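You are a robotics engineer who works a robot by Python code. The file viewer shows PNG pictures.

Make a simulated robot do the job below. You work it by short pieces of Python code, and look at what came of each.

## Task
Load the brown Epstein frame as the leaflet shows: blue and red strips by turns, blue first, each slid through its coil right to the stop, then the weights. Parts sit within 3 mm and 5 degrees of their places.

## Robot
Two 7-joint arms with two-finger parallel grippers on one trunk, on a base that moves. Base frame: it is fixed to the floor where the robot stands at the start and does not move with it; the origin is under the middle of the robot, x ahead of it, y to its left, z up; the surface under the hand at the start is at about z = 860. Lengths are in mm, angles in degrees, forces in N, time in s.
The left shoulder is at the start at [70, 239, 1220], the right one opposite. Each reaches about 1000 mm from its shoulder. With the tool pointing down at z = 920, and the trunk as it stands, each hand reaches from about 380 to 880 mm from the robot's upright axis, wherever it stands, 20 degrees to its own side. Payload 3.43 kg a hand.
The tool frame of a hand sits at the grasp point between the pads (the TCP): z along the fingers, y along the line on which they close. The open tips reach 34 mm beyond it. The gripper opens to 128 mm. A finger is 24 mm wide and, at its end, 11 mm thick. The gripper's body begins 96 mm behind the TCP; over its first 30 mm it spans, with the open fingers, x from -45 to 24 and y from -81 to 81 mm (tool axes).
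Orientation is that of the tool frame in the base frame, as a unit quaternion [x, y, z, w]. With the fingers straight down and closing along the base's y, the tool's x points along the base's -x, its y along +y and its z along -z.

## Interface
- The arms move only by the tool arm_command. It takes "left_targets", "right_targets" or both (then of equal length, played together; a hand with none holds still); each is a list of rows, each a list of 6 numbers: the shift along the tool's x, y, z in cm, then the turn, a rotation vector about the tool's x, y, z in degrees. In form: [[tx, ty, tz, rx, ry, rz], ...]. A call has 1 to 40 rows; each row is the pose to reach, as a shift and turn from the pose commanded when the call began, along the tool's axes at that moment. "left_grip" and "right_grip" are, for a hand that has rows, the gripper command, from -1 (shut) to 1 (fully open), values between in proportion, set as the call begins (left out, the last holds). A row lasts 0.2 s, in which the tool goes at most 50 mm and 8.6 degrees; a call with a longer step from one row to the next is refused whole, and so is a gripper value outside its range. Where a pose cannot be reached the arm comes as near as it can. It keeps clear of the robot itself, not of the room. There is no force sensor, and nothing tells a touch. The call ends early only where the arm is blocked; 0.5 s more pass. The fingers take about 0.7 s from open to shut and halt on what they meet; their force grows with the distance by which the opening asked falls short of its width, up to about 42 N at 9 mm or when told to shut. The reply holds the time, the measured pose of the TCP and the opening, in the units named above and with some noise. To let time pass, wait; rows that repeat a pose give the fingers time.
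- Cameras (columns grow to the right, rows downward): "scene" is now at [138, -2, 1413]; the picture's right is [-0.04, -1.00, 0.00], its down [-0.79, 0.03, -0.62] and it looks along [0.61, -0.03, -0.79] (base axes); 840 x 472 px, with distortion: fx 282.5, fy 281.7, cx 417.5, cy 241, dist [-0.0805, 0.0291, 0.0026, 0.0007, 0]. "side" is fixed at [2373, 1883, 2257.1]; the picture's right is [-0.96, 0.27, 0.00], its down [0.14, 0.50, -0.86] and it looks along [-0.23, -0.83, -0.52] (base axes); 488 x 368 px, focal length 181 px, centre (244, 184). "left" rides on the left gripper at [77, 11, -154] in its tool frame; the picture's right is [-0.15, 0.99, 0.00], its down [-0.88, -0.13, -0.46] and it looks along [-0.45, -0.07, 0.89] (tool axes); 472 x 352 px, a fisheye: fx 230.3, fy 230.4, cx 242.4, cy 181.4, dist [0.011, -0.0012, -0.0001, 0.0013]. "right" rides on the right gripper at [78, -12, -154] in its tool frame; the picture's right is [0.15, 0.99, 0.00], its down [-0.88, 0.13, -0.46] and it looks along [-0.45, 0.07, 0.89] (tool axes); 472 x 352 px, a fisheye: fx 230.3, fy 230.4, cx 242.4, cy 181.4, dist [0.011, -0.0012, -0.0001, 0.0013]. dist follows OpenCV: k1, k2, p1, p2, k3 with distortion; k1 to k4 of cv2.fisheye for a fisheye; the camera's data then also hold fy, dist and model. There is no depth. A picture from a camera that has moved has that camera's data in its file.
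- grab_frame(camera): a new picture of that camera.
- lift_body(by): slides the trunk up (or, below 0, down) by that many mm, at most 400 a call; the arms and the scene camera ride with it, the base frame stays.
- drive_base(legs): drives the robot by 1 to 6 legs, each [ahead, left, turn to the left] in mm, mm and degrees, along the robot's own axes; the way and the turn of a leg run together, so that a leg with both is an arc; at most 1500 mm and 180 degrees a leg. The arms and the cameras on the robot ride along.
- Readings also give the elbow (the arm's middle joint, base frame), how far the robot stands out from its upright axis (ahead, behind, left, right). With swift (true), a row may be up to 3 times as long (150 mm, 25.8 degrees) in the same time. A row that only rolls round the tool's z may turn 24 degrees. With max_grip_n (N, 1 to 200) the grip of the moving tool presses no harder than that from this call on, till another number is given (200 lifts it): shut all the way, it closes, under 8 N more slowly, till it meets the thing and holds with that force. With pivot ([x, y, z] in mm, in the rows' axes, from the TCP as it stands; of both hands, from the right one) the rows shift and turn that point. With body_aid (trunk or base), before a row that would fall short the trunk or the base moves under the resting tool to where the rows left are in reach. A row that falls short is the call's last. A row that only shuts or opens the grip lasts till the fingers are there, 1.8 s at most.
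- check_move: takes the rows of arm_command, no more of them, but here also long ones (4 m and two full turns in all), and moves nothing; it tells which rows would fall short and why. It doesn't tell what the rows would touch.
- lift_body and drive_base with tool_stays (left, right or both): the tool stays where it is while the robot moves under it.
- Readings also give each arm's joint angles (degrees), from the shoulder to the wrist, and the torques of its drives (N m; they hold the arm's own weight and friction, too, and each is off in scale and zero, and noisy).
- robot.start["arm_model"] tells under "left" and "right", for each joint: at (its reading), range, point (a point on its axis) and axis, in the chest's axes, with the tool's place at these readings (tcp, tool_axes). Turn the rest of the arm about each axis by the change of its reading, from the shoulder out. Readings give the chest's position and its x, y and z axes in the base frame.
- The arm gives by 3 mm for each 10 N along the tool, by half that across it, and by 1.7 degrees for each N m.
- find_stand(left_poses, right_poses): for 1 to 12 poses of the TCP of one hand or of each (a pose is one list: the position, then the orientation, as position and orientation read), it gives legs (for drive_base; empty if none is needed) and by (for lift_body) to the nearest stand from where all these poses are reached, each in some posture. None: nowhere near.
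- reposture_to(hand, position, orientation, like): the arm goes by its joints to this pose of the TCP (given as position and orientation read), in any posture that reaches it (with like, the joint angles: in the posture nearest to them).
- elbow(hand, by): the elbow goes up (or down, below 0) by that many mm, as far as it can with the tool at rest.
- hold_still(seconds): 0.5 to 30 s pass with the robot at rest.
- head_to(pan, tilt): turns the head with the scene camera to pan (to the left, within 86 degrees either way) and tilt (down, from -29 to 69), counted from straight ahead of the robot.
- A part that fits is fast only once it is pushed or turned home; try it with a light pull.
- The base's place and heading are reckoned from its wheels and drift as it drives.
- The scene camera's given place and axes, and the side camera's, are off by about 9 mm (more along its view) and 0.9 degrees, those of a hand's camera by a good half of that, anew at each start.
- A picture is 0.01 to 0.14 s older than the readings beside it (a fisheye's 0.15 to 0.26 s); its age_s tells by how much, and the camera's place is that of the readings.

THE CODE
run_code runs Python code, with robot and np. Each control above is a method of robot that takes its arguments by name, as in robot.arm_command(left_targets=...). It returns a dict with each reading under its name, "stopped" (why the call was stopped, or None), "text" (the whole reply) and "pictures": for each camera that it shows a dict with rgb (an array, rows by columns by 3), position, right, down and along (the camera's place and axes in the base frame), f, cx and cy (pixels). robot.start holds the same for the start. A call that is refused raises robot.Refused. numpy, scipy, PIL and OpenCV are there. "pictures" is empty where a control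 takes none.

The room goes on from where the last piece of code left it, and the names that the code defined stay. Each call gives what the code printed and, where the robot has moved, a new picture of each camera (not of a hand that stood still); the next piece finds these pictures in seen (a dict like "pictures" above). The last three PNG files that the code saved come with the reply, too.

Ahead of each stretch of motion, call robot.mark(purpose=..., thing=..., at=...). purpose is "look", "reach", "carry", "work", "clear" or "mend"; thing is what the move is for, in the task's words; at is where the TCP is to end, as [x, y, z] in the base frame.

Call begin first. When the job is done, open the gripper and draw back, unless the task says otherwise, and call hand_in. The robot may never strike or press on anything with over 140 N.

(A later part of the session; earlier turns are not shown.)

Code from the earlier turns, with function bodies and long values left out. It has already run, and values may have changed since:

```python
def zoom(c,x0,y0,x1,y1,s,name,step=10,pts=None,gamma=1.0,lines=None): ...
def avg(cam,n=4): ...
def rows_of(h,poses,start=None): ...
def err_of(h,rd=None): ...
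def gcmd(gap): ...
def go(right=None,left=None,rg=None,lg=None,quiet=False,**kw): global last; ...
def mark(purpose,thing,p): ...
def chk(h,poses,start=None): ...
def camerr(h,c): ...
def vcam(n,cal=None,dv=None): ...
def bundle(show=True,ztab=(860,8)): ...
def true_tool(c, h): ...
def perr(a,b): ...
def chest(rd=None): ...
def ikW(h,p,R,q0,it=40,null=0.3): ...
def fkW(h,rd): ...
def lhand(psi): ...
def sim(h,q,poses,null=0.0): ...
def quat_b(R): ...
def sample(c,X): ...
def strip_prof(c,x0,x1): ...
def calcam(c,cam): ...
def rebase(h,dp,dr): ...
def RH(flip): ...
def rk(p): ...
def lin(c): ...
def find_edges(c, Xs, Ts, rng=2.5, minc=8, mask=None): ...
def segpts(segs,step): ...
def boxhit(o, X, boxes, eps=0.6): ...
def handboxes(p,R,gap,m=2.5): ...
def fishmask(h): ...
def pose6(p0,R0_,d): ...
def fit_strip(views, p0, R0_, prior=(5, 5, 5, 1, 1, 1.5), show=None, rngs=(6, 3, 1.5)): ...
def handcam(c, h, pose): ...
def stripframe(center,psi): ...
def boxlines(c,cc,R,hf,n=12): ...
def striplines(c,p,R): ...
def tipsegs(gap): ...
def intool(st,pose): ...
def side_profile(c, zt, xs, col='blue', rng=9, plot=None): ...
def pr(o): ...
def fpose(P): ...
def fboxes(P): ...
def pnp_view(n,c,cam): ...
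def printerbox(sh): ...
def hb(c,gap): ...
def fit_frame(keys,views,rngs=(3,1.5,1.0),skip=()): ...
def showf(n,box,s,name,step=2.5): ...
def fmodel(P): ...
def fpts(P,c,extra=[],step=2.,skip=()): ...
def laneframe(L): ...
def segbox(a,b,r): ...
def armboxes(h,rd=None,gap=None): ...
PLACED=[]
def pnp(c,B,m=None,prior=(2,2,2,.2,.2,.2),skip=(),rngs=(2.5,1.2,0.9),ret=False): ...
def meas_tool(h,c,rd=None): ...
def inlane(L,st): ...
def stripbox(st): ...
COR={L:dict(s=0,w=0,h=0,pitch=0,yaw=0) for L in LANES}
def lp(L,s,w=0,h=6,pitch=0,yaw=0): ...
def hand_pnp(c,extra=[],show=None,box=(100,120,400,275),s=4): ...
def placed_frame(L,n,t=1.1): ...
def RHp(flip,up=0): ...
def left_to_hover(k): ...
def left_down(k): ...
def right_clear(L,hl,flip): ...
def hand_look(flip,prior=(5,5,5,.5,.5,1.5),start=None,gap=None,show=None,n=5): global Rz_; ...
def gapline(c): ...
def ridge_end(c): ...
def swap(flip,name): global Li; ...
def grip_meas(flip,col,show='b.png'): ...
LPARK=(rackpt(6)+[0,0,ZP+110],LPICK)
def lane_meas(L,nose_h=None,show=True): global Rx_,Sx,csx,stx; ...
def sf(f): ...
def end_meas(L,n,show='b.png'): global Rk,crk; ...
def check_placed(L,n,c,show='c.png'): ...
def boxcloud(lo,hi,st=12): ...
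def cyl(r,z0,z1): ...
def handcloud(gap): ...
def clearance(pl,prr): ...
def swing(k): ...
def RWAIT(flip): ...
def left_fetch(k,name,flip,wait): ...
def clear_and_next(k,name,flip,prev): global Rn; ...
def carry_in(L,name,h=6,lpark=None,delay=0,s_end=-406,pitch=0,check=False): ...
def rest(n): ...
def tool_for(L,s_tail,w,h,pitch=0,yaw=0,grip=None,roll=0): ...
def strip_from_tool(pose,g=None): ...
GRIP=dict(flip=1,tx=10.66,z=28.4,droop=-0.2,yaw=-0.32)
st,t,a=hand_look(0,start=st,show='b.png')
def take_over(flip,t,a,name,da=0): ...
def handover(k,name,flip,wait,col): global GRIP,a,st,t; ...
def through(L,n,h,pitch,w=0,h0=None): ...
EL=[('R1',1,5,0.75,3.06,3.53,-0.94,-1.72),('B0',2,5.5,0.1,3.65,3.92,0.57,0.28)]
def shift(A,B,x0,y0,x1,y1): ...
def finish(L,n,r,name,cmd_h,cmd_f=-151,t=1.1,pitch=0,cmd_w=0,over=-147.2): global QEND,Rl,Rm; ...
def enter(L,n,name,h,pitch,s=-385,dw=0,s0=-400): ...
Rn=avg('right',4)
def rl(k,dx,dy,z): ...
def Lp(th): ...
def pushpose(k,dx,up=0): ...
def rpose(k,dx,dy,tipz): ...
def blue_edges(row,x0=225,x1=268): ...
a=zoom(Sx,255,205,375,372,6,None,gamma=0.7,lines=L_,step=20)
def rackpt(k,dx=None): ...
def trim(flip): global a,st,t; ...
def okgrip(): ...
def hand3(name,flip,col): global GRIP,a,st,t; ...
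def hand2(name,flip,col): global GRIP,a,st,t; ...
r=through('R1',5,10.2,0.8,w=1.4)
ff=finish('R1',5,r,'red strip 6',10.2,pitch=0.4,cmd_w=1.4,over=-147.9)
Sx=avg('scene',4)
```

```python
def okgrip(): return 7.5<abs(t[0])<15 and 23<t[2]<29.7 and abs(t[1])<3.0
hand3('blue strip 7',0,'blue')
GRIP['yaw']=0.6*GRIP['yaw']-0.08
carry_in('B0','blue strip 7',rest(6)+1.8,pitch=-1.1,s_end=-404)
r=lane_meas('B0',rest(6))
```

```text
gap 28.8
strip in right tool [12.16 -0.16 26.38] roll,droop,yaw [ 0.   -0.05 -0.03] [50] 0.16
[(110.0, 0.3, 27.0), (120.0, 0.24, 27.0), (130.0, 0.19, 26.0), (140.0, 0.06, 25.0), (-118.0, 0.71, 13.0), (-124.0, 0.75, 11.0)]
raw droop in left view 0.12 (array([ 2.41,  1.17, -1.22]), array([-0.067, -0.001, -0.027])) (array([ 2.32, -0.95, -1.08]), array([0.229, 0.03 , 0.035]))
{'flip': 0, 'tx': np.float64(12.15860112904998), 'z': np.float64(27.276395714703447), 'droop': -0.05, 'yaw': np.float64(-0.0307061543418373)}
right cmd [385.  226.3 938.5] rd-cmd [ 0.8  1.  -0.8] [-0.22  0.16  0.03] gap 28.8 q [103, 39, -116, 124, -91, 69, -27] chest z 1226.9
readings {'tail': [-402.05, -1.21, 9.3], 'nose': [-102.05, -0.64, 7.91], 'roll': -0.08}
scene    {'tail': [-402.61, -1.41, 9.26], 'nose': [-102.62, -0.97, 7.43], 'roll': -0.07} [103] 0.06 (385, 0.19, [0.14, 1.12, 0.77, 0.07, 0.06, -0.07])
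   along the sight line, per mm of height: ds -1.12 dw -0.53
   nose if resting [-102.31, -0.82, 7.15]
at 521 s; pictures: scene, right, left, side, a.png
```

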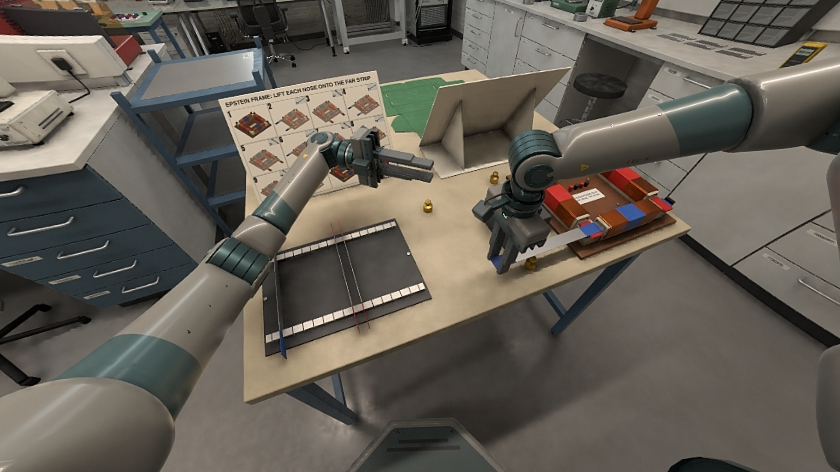

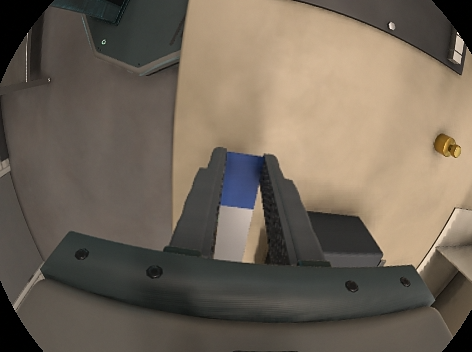

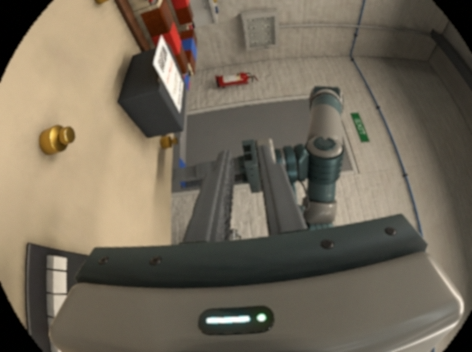

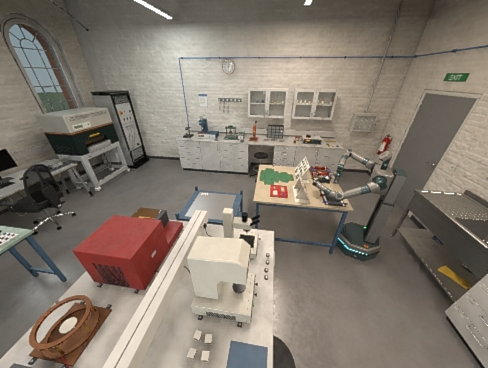

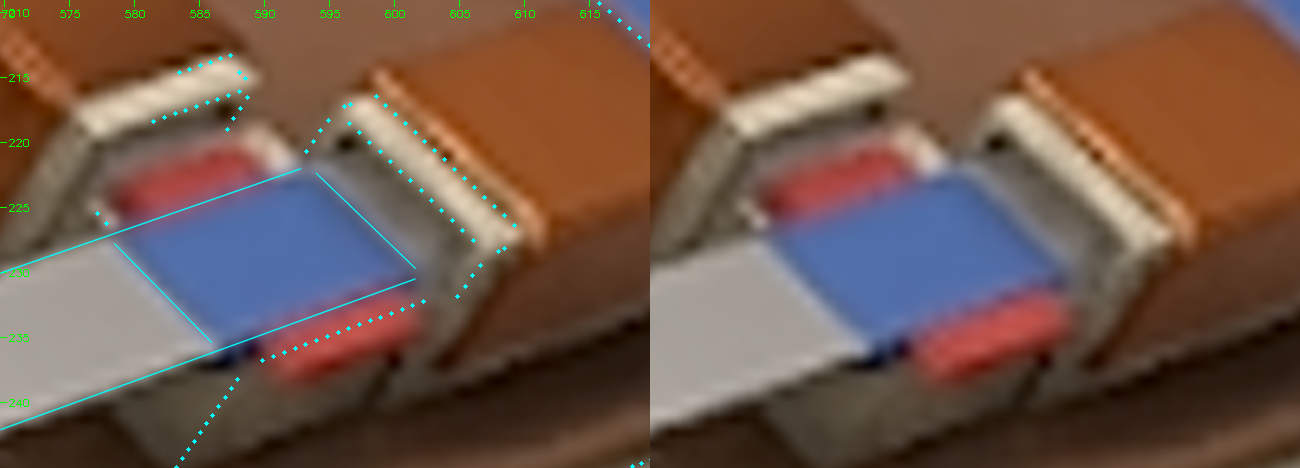

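```python
r=enter('B0',6,'blue strip 7',9.0,-1.0,dw=0.8,s0=-401.5)
r=through('B0',6,11.0,0.6,w=0.3,h0=9.8)
Sx=avg('scene',4); zoom(Sx,630,185,690,225,14,'a.png',gamma=0.8,step=0)
```

```text
right cmd [386.2 207.4 938.6] rd-cmd [ 1.2  1.4 -1.7] [-0.24 -0.04 -0.13] gap 28.8 q [103, 41, -116, 123, -91, 70, -30] chest z 1226.9
readings {'tail': [-383.37, 0.22, 8.13], 'nose': [-83.37, -0.2, 6.98], 'roll': 0.05}
scene    {'tail': [-383.41, -0.01, 8.06], 'nose': [-83.41, 0.51, 7.85], 'roll': 0.06} [85] 0.05 (364, 0.18, [0.07, 0.88, 0.6, 0.05, 0.06, -0.07])
   along the sight line, per mm of height: ds -1.16 dw -0.53
right cmd [390.9  -1.7 940.9] rd-cmd [-0.2  1.7 -0.2] [0.59 0.08 0.03] gap 28.8 q [106, 59, -119, 106, -87, 73, -64] chest z 1225.1
(391, 0.14, [0.41, -2.38, 1.27, 0.13, -0.01, 0.02]) (array([ 0.24,  2.73, -3.52]), array([0.76, 0.07, 0.04])) {'tail': [-176.25, -0.24, 8.93], 'nose': [123.74, 0.07, 10.99], 'roll': -0.05}
at 526 s; pictures: scene, right, side, b.png, a.png
```

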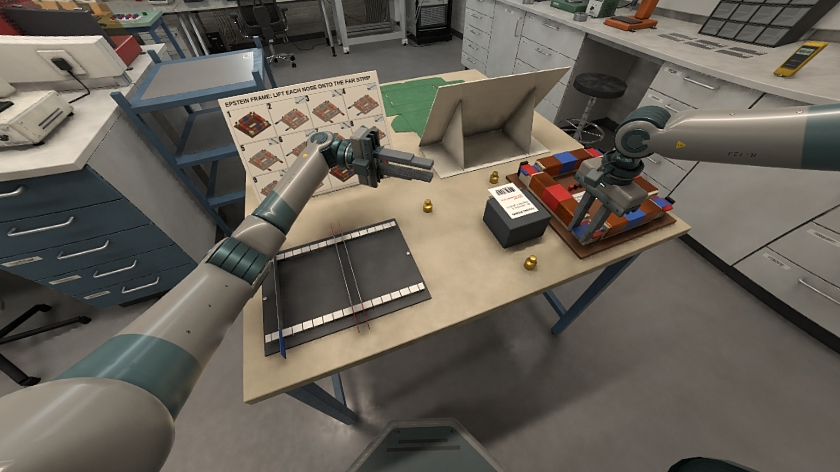

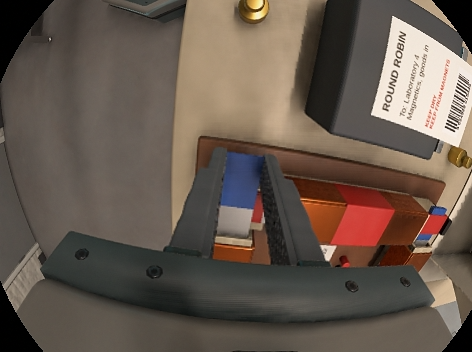

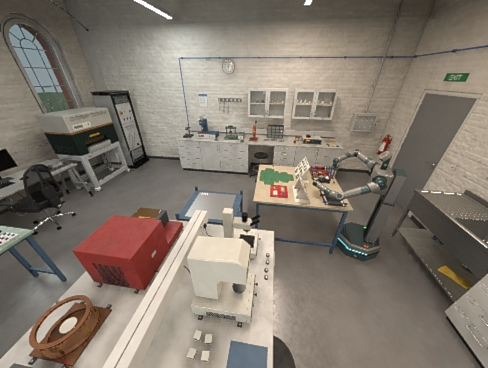

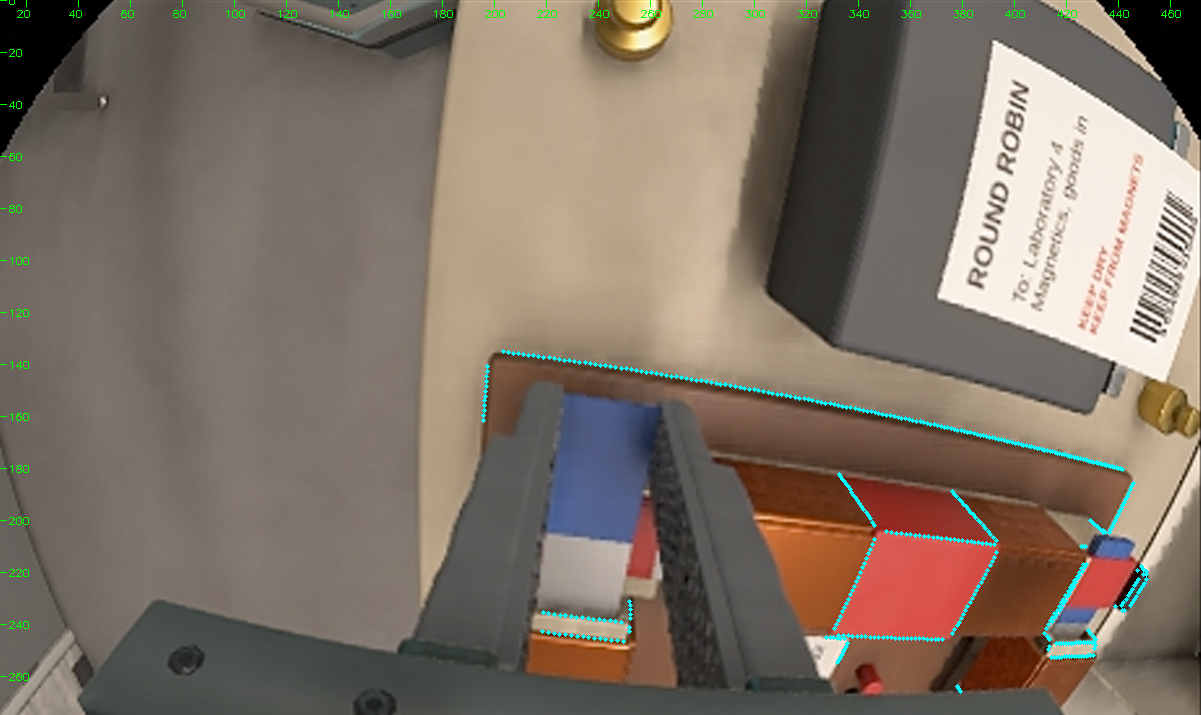

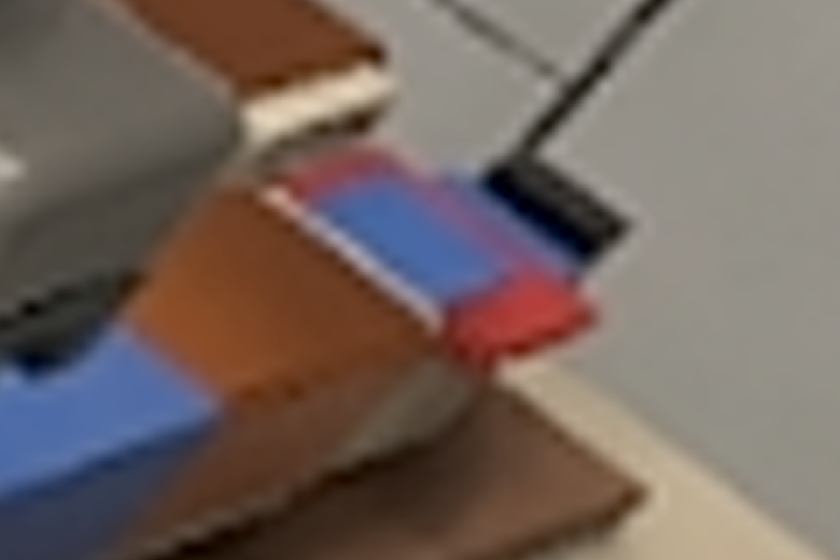

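```python
EL.append(('B0',6,11.0,0.6,8.93,10.99,-0.24-.3,0.07-.3))
ff=finish('B0',6,r,'blue strip 7',11.0,pitch=0.25,cmd_w=0.3,over=-149.2)
Sx=avg('scene',4); zoom(Sx,630,185,690,225,14,'a.png',gamma=0.8,step=0)
assert -150.7<ff<-148
clear_and_next(14,'blue strip 8',0,'blue strip 7')
st=check_placed('B0',6,Rn); PLACED.append(stripbox(placed_frame('B0',6)))
```

```text
ds -1.09 dw 0.54 hl 10.22
right cmd [391.2  -4.7 940.1] rd-cmd [ 1.6  5.1 -1.5] [0.49 0.04 0.17] gap 3.8 q [106, 58, -120, 106, -87, 72, -65] chest z 1224.2
[20.38, -4.78, 8.94, -3.3, -1.6, 0.44, -0.04]
finger front at s = -150.17 (430, 0.14)
right cmd [ 415.7  341.7 1114. ] rd-cmd [ 0.5 -0.4 -2.8] [ 0.13  0.1  -0.02] gap 51.7 q [116, 25, -102, 116, -69, 79, -71] chest z 1227.7
left cmd [502.  699.6 900.5] rd-cmd [-0.1 -0.2  1.3] [-0.17 -0.27 -0.31] gap 8.0 q [57, 61, -65, 129, -105, 96, 84] chest z 1227.7
placed B0 6 {'tail': [-149.82, -1.37, 7.15], 'nose': [150.18, -1.22, 7.15], 'roll': -0.0} [62] 0.12 (574, 0.12)
at 537 s; pictures: scene, right, left, side, a.png, c.png
```

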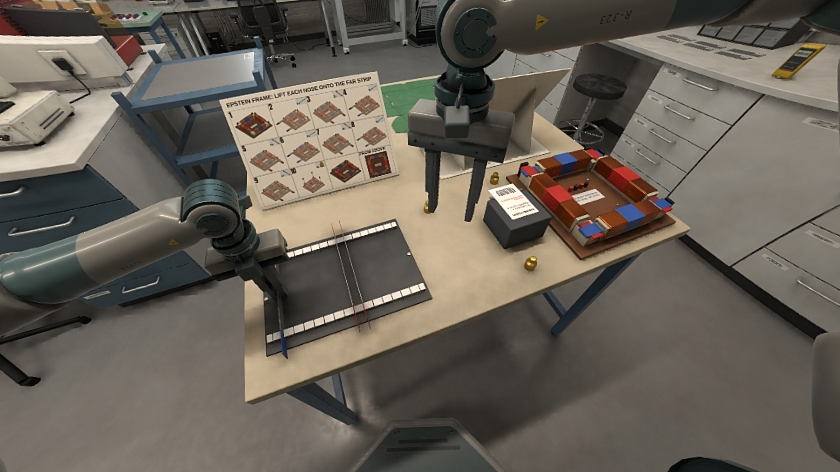

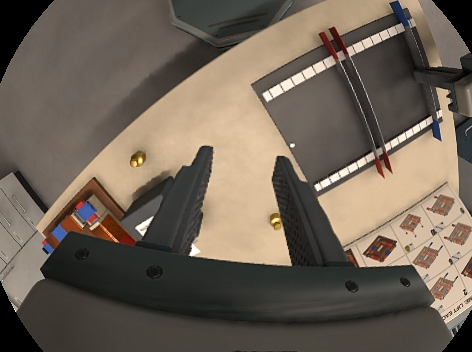

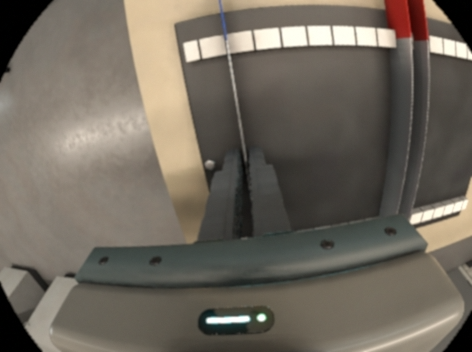

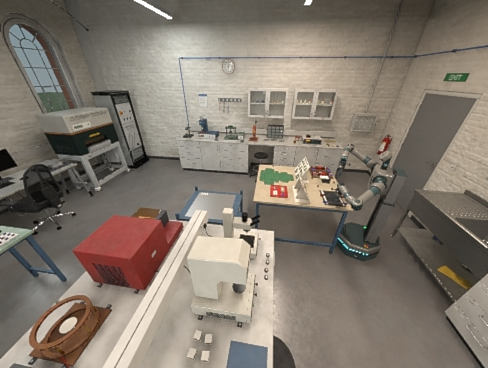

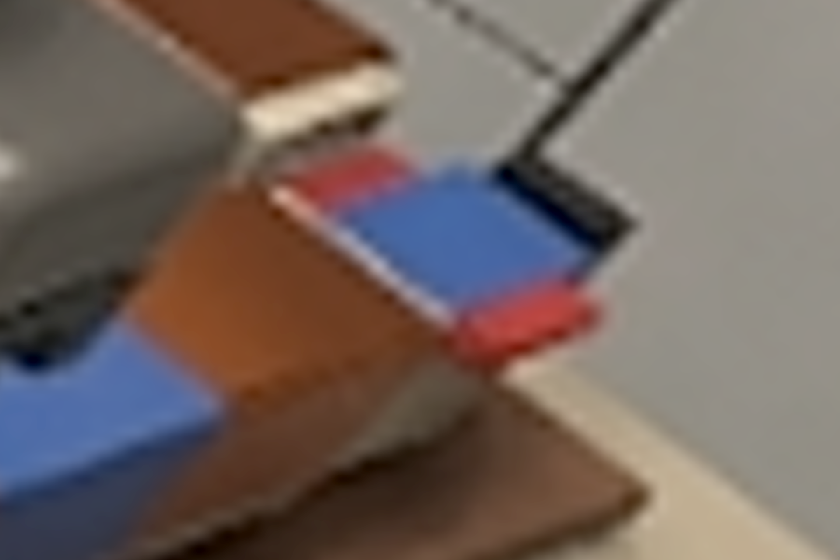

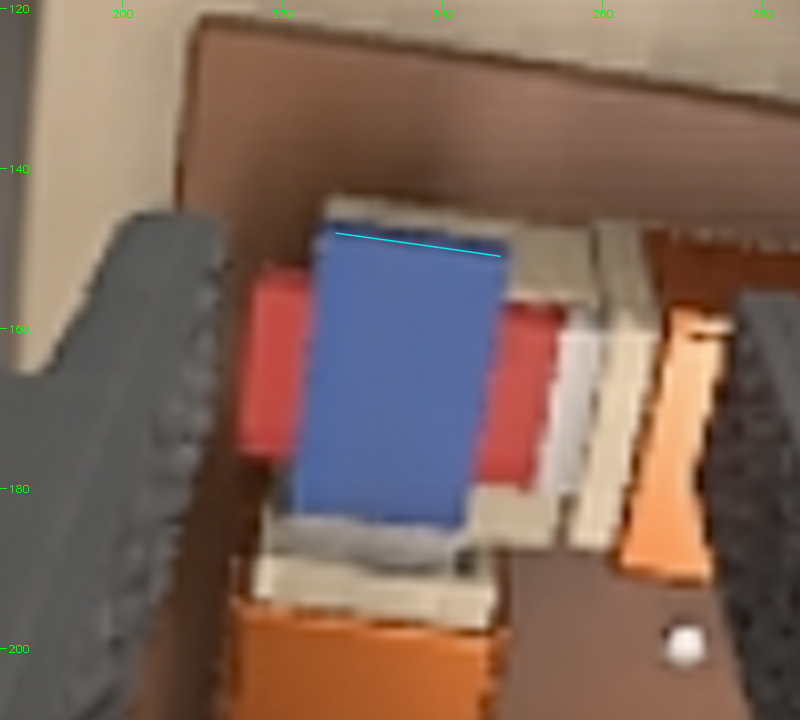

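```python
def hand2(name,flip,col):
    global GRIP,st,t,a
    assert abs(t[1])<8.5 and abs(abs(t[0])-10.5)<10 and 66<t[2]<78
    t=t*[1,0.85,1]
    st,t,a=take_over(flip,t,a,name,da=0 if flip else 1.0)
    hand3(name,flip,col)
handover(14,'blue strip 8',0,False,'blue')
GRIP['yaw']=0.6*GRIP['yaw']-0.08
carry_in('B1','blue strip 8',rest(6)+2.2,lpark=LPARK,delay=4,pitch=-0.85,s_end=-404)
r=lane_meas('B1',rest(6))
```

```text
gap line 1.4 [0.1, 0.03, 0.09]
gap line 1.46 159.5 159.5
left cmd [ 535.6  268.6 1045. ] rd-cmd [-0.4 -2.2  0.4] [0.25 0.05 0.1 ] gap 0.0 q [52, 11, -40, 70, -55, 78, 16] chest z 1225.1
gap line 1.33
strip in right tool [10.1  -2.04 68.51] roll,droop,yaw [-0.   -0.01 -0.08] [130] 0.2
right cmd [ 415.7  339.4 1071.1] rd-cmd [ 1.4 -2.  -1.6] [0.24 0.08 0.04] gap 51.7 q [113, 25, -104, 118, -73, 76, -70] chest z 1226.6
strip in right tool [11.66  1.39 26.32] roll,droop,yaw [-0.02 -0.07 -0.01] [104] 0.18
gap 29.2
strip in right tool [11.93 -0.1  25.51] roll,droop,yaw [-0.01 -0.05  0.14] [49] 0.19
[(110.0, -3.78, 31.0), (120.0, -3.89, 33.0), (130.0, -3.95, 34.0), (140.0, -4.01, 33.0), (-118.0, -2.34, 18.0), (-124.0, -2.26, 15.0)]
raw droop in left view 0.37 (array([-0.42,  0.23,  1.43]), array([ 0.087, -0.134, -0.061])) (array([ 1.97, -0.67, -2.62]), array([0.357, 0.317, 0.069]))
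{'flip': 0, 'tx': np.float64(11.932917300986567), 'z': np.float64(26.411487387014535), 'droop': -0.05, 'yaw': np.float64(0.14470921129251516)}
right cmd [635.6 231.9 938.1] rd-cmd [2.2 0.9 1.6] [ 0.06  0.   -0.04] gap 29.2 q [97, 15, -113, 68, -75, 73, -60] chest z 1228.0
left cmd [ 505.3  530.9 1010.5] rd-cmd [ 0.2 -1.8  0.4] [ 0.14 -0.09 -0.19] gap 21.7 q [82, 37, -76, 120, -91, 101, 102] chest z 1228.0
readings {'tail': [-402.19, 1.0, 11.68], 'nose': [-102.2, 0.2, 9.57], 'roll': -0.01}
scene    {'tail': [-402.39, 0.8, 7.81], 'nose': [-102.39, -0.25, 6.78], 'roll': 0.01} [229] 0.13 (724, 0.12, [0.27, 0.84, 0.2, 0.06, 0.02, -0.01])
   along the sight line, per mm of height: ds -1.12 dw -1.01
   nose if resting [-102.8, -0.63, 7.15]
at 555 s; pictures: scene, right, left, side, a.png
```

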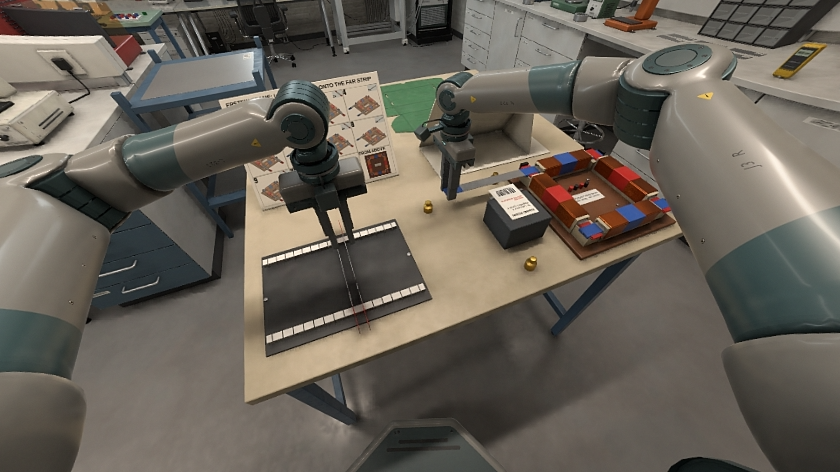

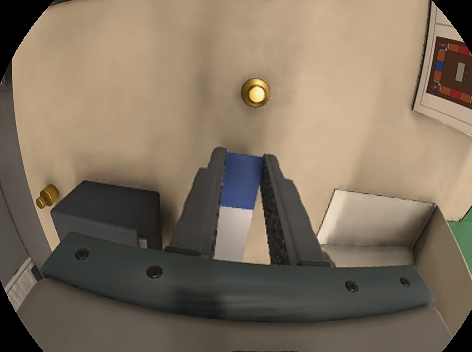

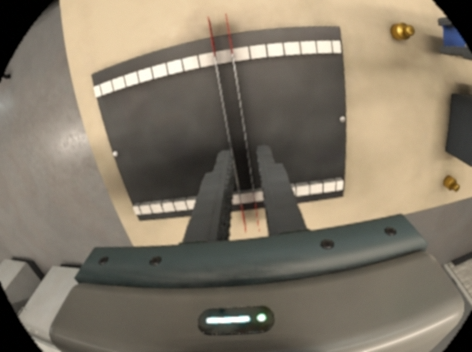

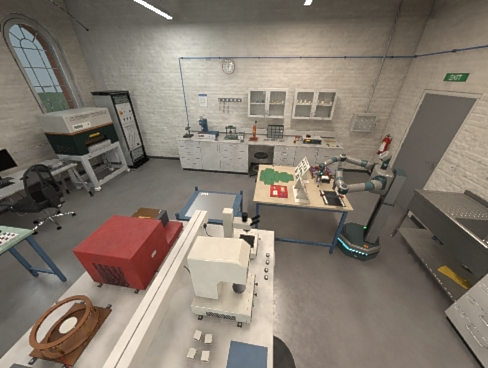

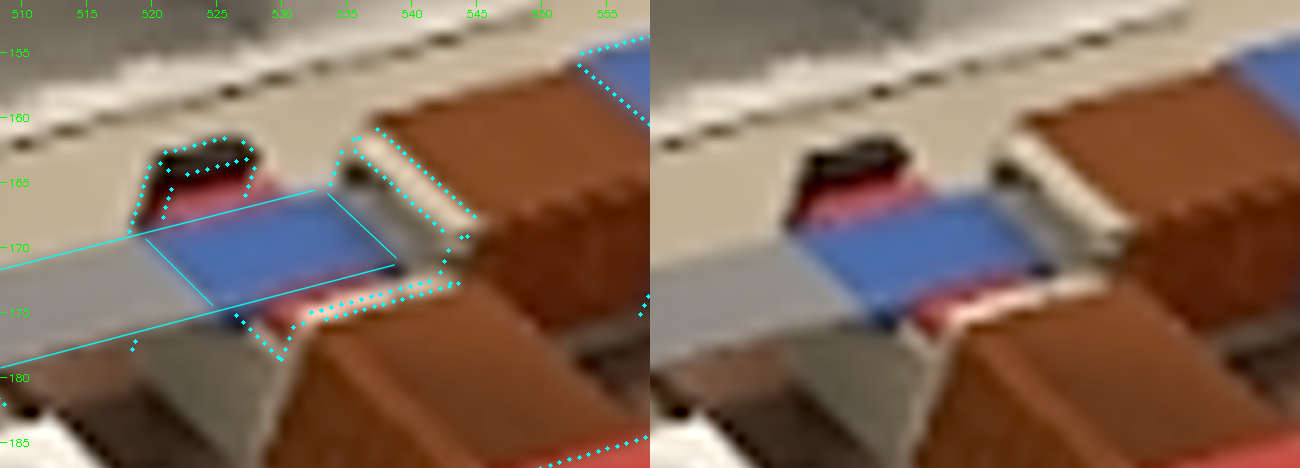

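```python
r=enter('B1',6,'blue strip 8',9.1,-1.0,dw=0.5,s0=-401.5)
r=through('B1',6,10.5,0.75,w=-1.4,h0=9.8)
Sx=avg('scene',4); zoom(Sx,570,135,630,175,14,'a.png',gamma=0.8,step=0)
```

```text
right cmd [636.5 212.8 937.8] rd-cmd [ 2.2  1.8 -0.5] [-0.15 -0.1  -0.04] gap 29.2 q [97, 16, -113, 67, -75, 73, -62] chest z 1228.0
readings {'tail': [-384.26, 1.44, 10.02], 'nose': [-84.26, 0.54, 8.65], 'roll': 0.13}
scene    {'tail': [-384.13, 1.14, 7.89], 'nose': [-84.13, 0.69, 6.72], 'roll': 0.15} [196] 0.12 (762, 0.13, [0.28, 0.98, 0.18, 0.08, 0.02, -0.01])
   along the sight line, per mm of height: ds -1.16 dw -1.02
right cmd [639.5   3.6 939.6] rd-cmd [ 0.4 -0.1 -2.3] [0.58 0.04 0.12] gap 29.2 q [93, 24, -111, 45, -75, 78, -90] chest z 1228.0
(406, 0.17, [1.99, -1.43, 0.07, 0.17, 0.04, 0.13]) (array([ 1.96,  1.37, -3.56]), array([0.75, 0.02, 0.04])) {'tail': [-174.61, 0.18, 8.39], 'nose': [125.38, -0.23, 11.29], 'roll': -0.01}
at 561 s; pictures: scene, right, side, b.png, a.png
```

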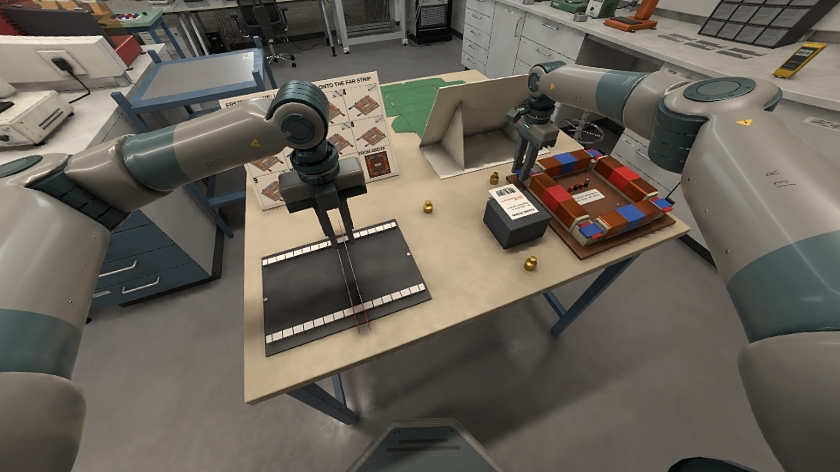

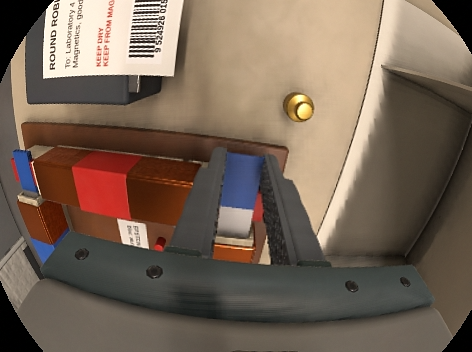

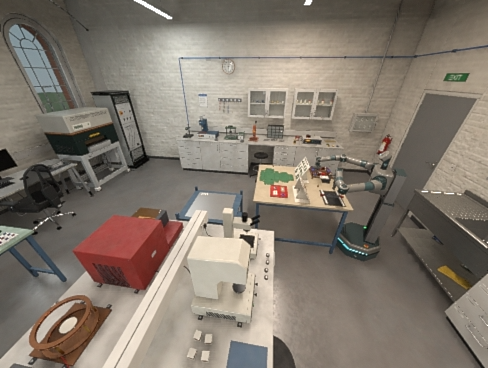

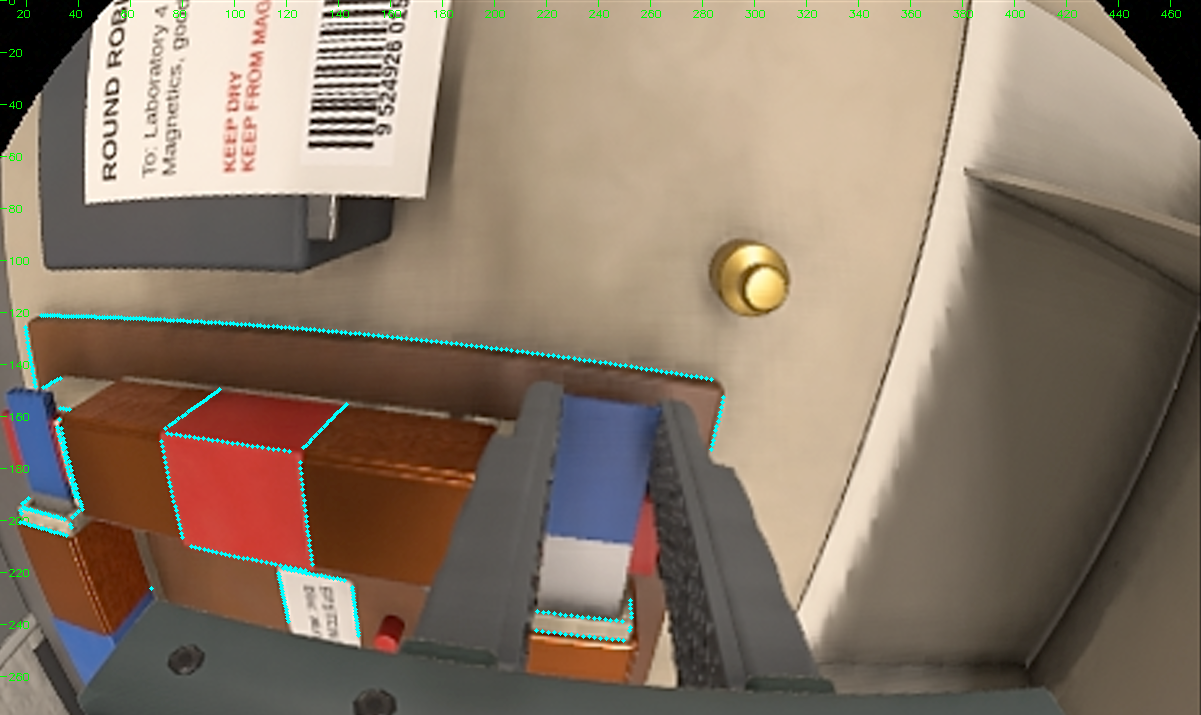

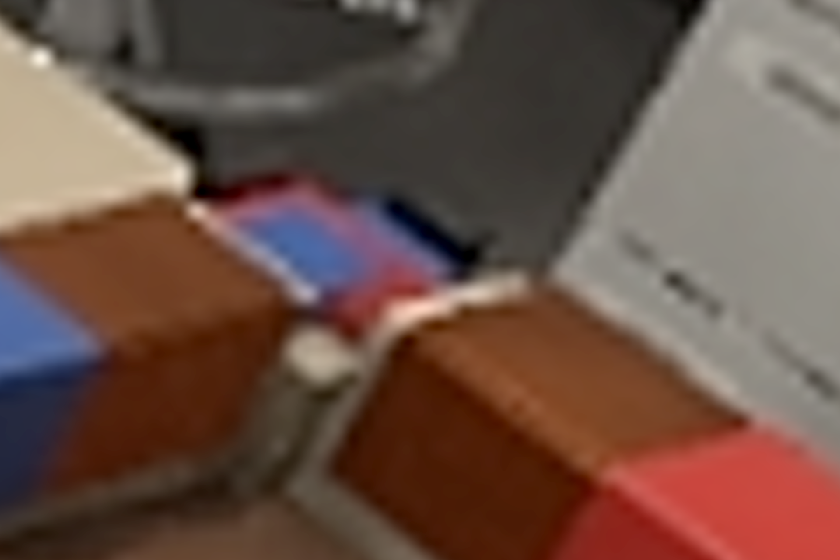

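```python
ff=finish('B1',6,r,'blue strip 8',10.5,pitch=0.35,cmd_w=-1.4,over=-148.6)
Sx=avg('scene',4); zoom(Sx,570,135,630,175,14,'a.png',gamma=0.8,step=0)
assert -150.7<ff<-148
clear_and_next(6,'red strip 7',1,'blue strip 8')
st=check_placed('B1',6,Rn); PLACED.append(stripbox(placed_frame('B1',6))); RB1=Rn
```

```text
ds 0.32 dw -1.58 hl 10.26
right cmd [639.4   1.3 939.3] rd-cmd [0.3 3.6 0.9] [0.5  0.1  0.06] gap 3.9 q [94, 23, -112, 44, -73, 78, -91] chest z 1226.7
[30.55, -1.48, 5.14, -3.72, -0.86, -0.24, -0.04]
finger front at s = -150.42 (397, 0.15)
right cmd [ 318.2  279.9 1114. ] rd-cmd [-0.6  1.7 -0.9] [ 0.23 -0.03 -0.27] gap 51.4 q [138, 32, -124, 134, -62, 62, 104] chest z 1226.5
left cmd [505.3 531.7 900.5] rd-cmd [ 1.3 -1.7  1.7] [ 0.11  0.03 -0.19] gap 8.0 q [72, 38, -81, 118, -104, 95, 98] chest z 1226.5
placed B1 6 {'tail': [-149.56, 0.8, 7.15], 'nose': [150.44, 0.88, 7.15], 'roll': 0.0} [62] 0.1 (669, 0.16)
at 572 s; pictures: scene, right, left, side, a.png, c.png
```

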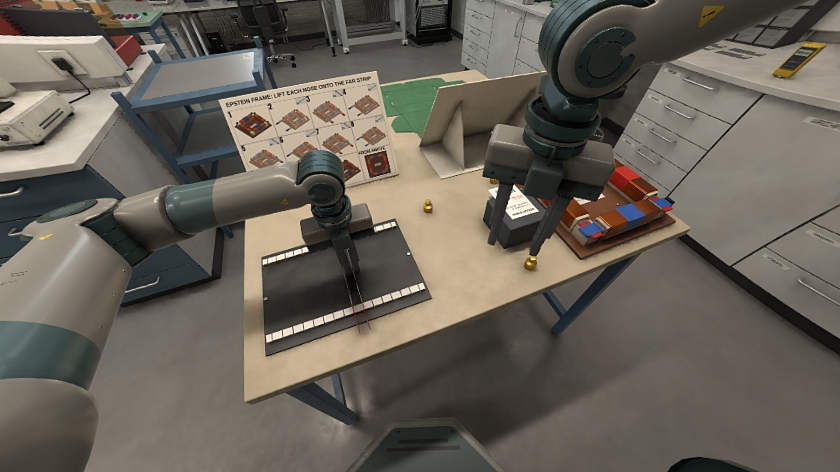

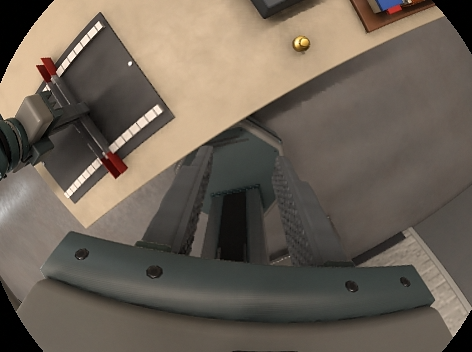

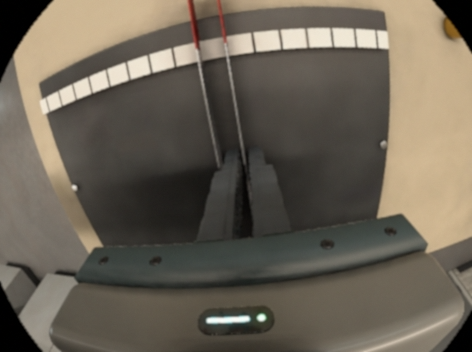

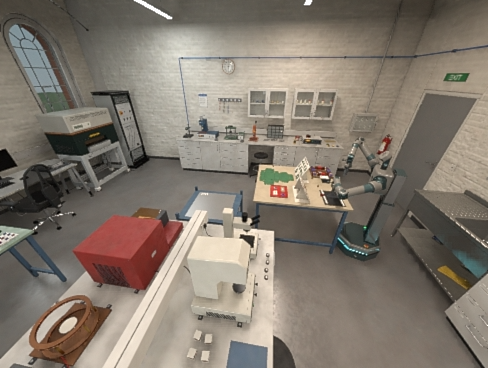

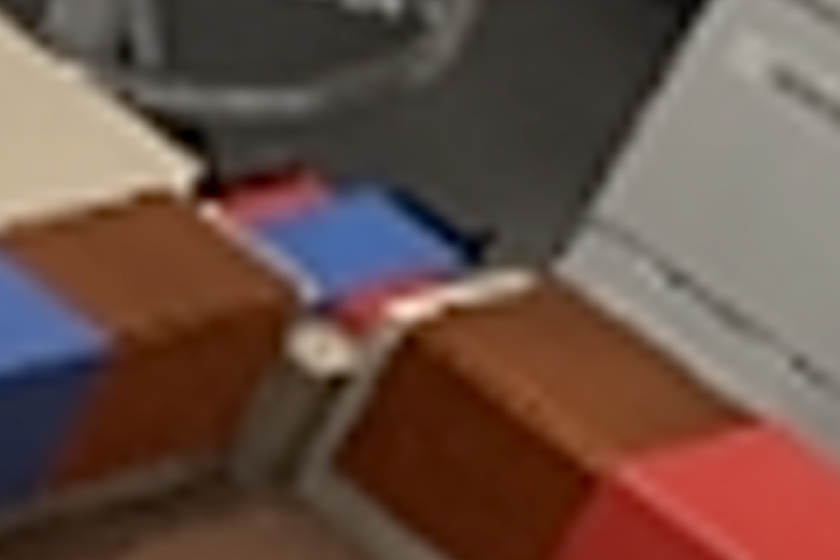

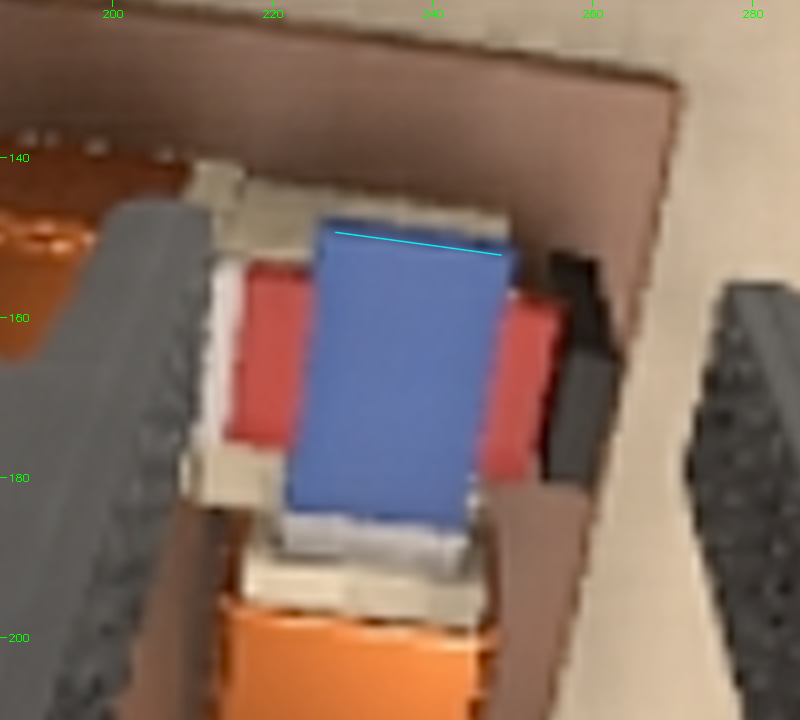

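```python
handover(6,'red strip 7',1,True,'red')
carry_in('R0','red strip 7',rest(7)+2.0,pitch=-0.65,s_end=-402.5)
r=lane_meas('R0',rest(7))
```

```text
gap line 1.33 [0.05, 0.01, -0.08]
gap line 1.39 159.5 158.5
right cmd [ 415.7  341.7 1114. ] rd-cmd [1.  1.6 1.2] [ 0.23 -0.03 -0.18] gap 51.4 q [131, 19, -120, 116, -58, 63, 100] chest z 1226.2
left cmd [ 535.6  268.6 1045. ] rd-cmd [-1.9  0.1 -0.1] [ 0.16 -0.02  0.21] gap 0.3 q [52, 12, -44, 70, -52, 76, 15] chest z 1226.2
gap line 1.4
strip in right tool [-12.69   5.47  72.64] roll,droop,yaw [0.01 0.83 0.27] [135] 0.18
right cmd [ 411.1  339.5 1068.6] rd-cmd [-0.3 -0.  -1.1] [ 0.23 -0.03  0.15] gap 51.4 q [128, 18, -123, 119, -64, 59, 104] chest z 1226.2
strip in right tool [-10.63  -0.73  27.53] roll,droop,yaw [ 0.    0.71 -0.26] [129] 0.14
gap 28.8
strip in right tool [-10.57   0.33  26.06] roll,droop,yaw [0.02 0.75 0.17] [111] 0.17
[(110.0, -3.93, 33.0), (120.0, -4.02, 33.0), (130.0, -4.11, 35.0), (140.0, -4.24, 32.0), (-118.0, -2.73, 20.0), (-124.0, -2.65, 17.0)]
raw droop in left view 0.32 (array([0.11, 0.49, 3.67]), array([ 0.107, -0.038, -0.03 ])) (array([-0.71,  0.78,  0.61]), array([0.405, 0.141, 0.019]))
{'flip': 1, 'tx': np.float64(10.570937476185884), 'z': np.float64(26.95896123878574), 'droop': -0.2, 'yaw': np.float64(0.1651622643845834)}
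right cmd [123.3 -43.8 940.1] rd-cmd [ 0.4  1.2 -1.2] [ 0.28 -0.64  0.06] gap 28.8 q [114, 101, -119, 133, -97, 89, 13] chest z 1224.3
readings {'tail': [-404.16, 0.8, 10.48], 'nose': [-104.16, 1.48, 9.32], 'roll': 0.24}
scene    {'tail': [-402.78, 0.77, 10.51], 'nose': [-102.79, 1.39, 8.35], 'roll': -0.5} [247] 0.07 (1071, 0.14, [0.07, 1.42, -0.06, 0.08, 0.04, -0.06])
   along the sight line, per mm of height: ds -0.58 dw 1.08
   nose if resting [-102.73, 1.28, 8.25]
at 592 s; pictures: scene, right, left, side, a.png
```

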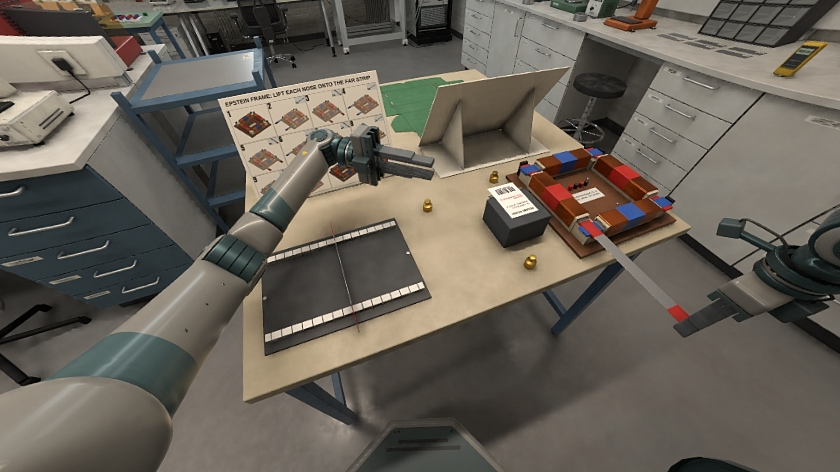

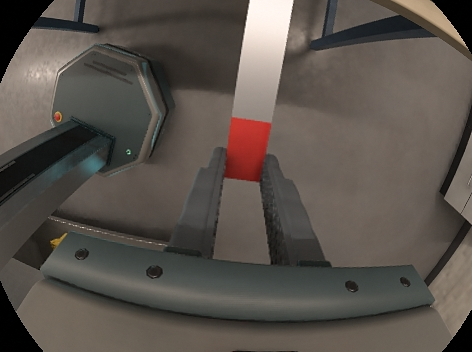

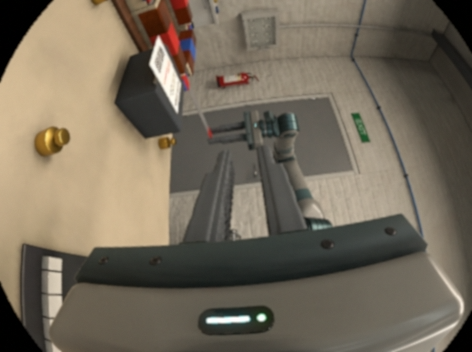

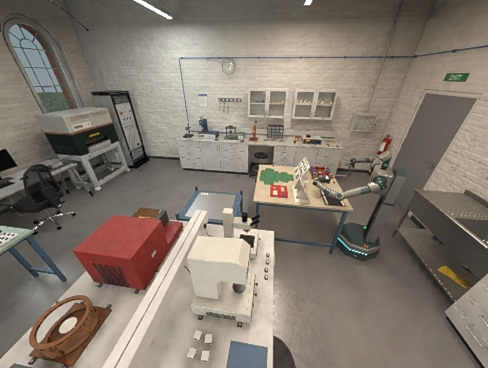

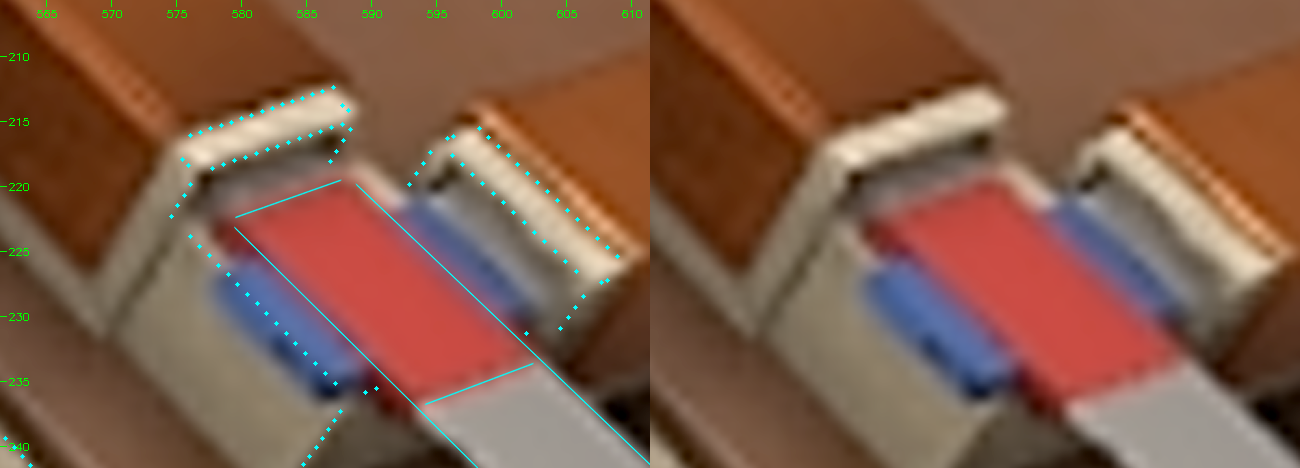

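```python
r=enter('R0',7,'red strip 7',10.2,-0.6,dw=-1.0,s0=-400.5)
r=through('R0',7,11.2,0.9,w=0.4,h0=10.6)
Sx=avg('scene',4); zoom(Sx,500,150,560,190,14,'a.png',gamma=0.8,step=0)
```

```text
right cmd [140.8 -44.5 940.1] rd-cmd [ 2.9  1.6 -1.7] [ 0.14 -0.5   0.18] gap 28.8 q [113, 98, -120, 131, -96, 87, 15] chest z 1224.3
readings {'tail': [-385.43, -0.33, 10.03], 'nose': [-85.43, 0.9, 8.33], 'roll': 0.17}
scene    {'tail': [-383.88, -0.46, 10.32], 'nose': [-83.89, 1.06, 8.33], 'roll': -0.53} [226] 0.08 (1069, 0.14, [-0.04, 1.37, 0.05, 0.08, 0.04, -0.05])
   along the sight line, per mm of height: ds -0.62 dw 1.08
right cmd [351.4 -39.7 941.4] rd-cmd [ 2.1  1.  -0.9] [0.13 0.41 0.2 ] gap 28.8 q [106, 66, -119, 107, -88, 74, 20] chest z 1225.5
(441, 0.23, [-0.05, -2.14, 0.88, -0.07, -0.08, 0.04]) (array([ 2.35,  0.91, -3.15]), array([0.2 , 0.43, 0.15])) {'tail': [-173.9, 0.34, 10.12], 'nose': [126.09, 1.29, 11.55], 'roll': 0.21}
at 598 s; pictures: scene, right, side, b.png, a.png
```

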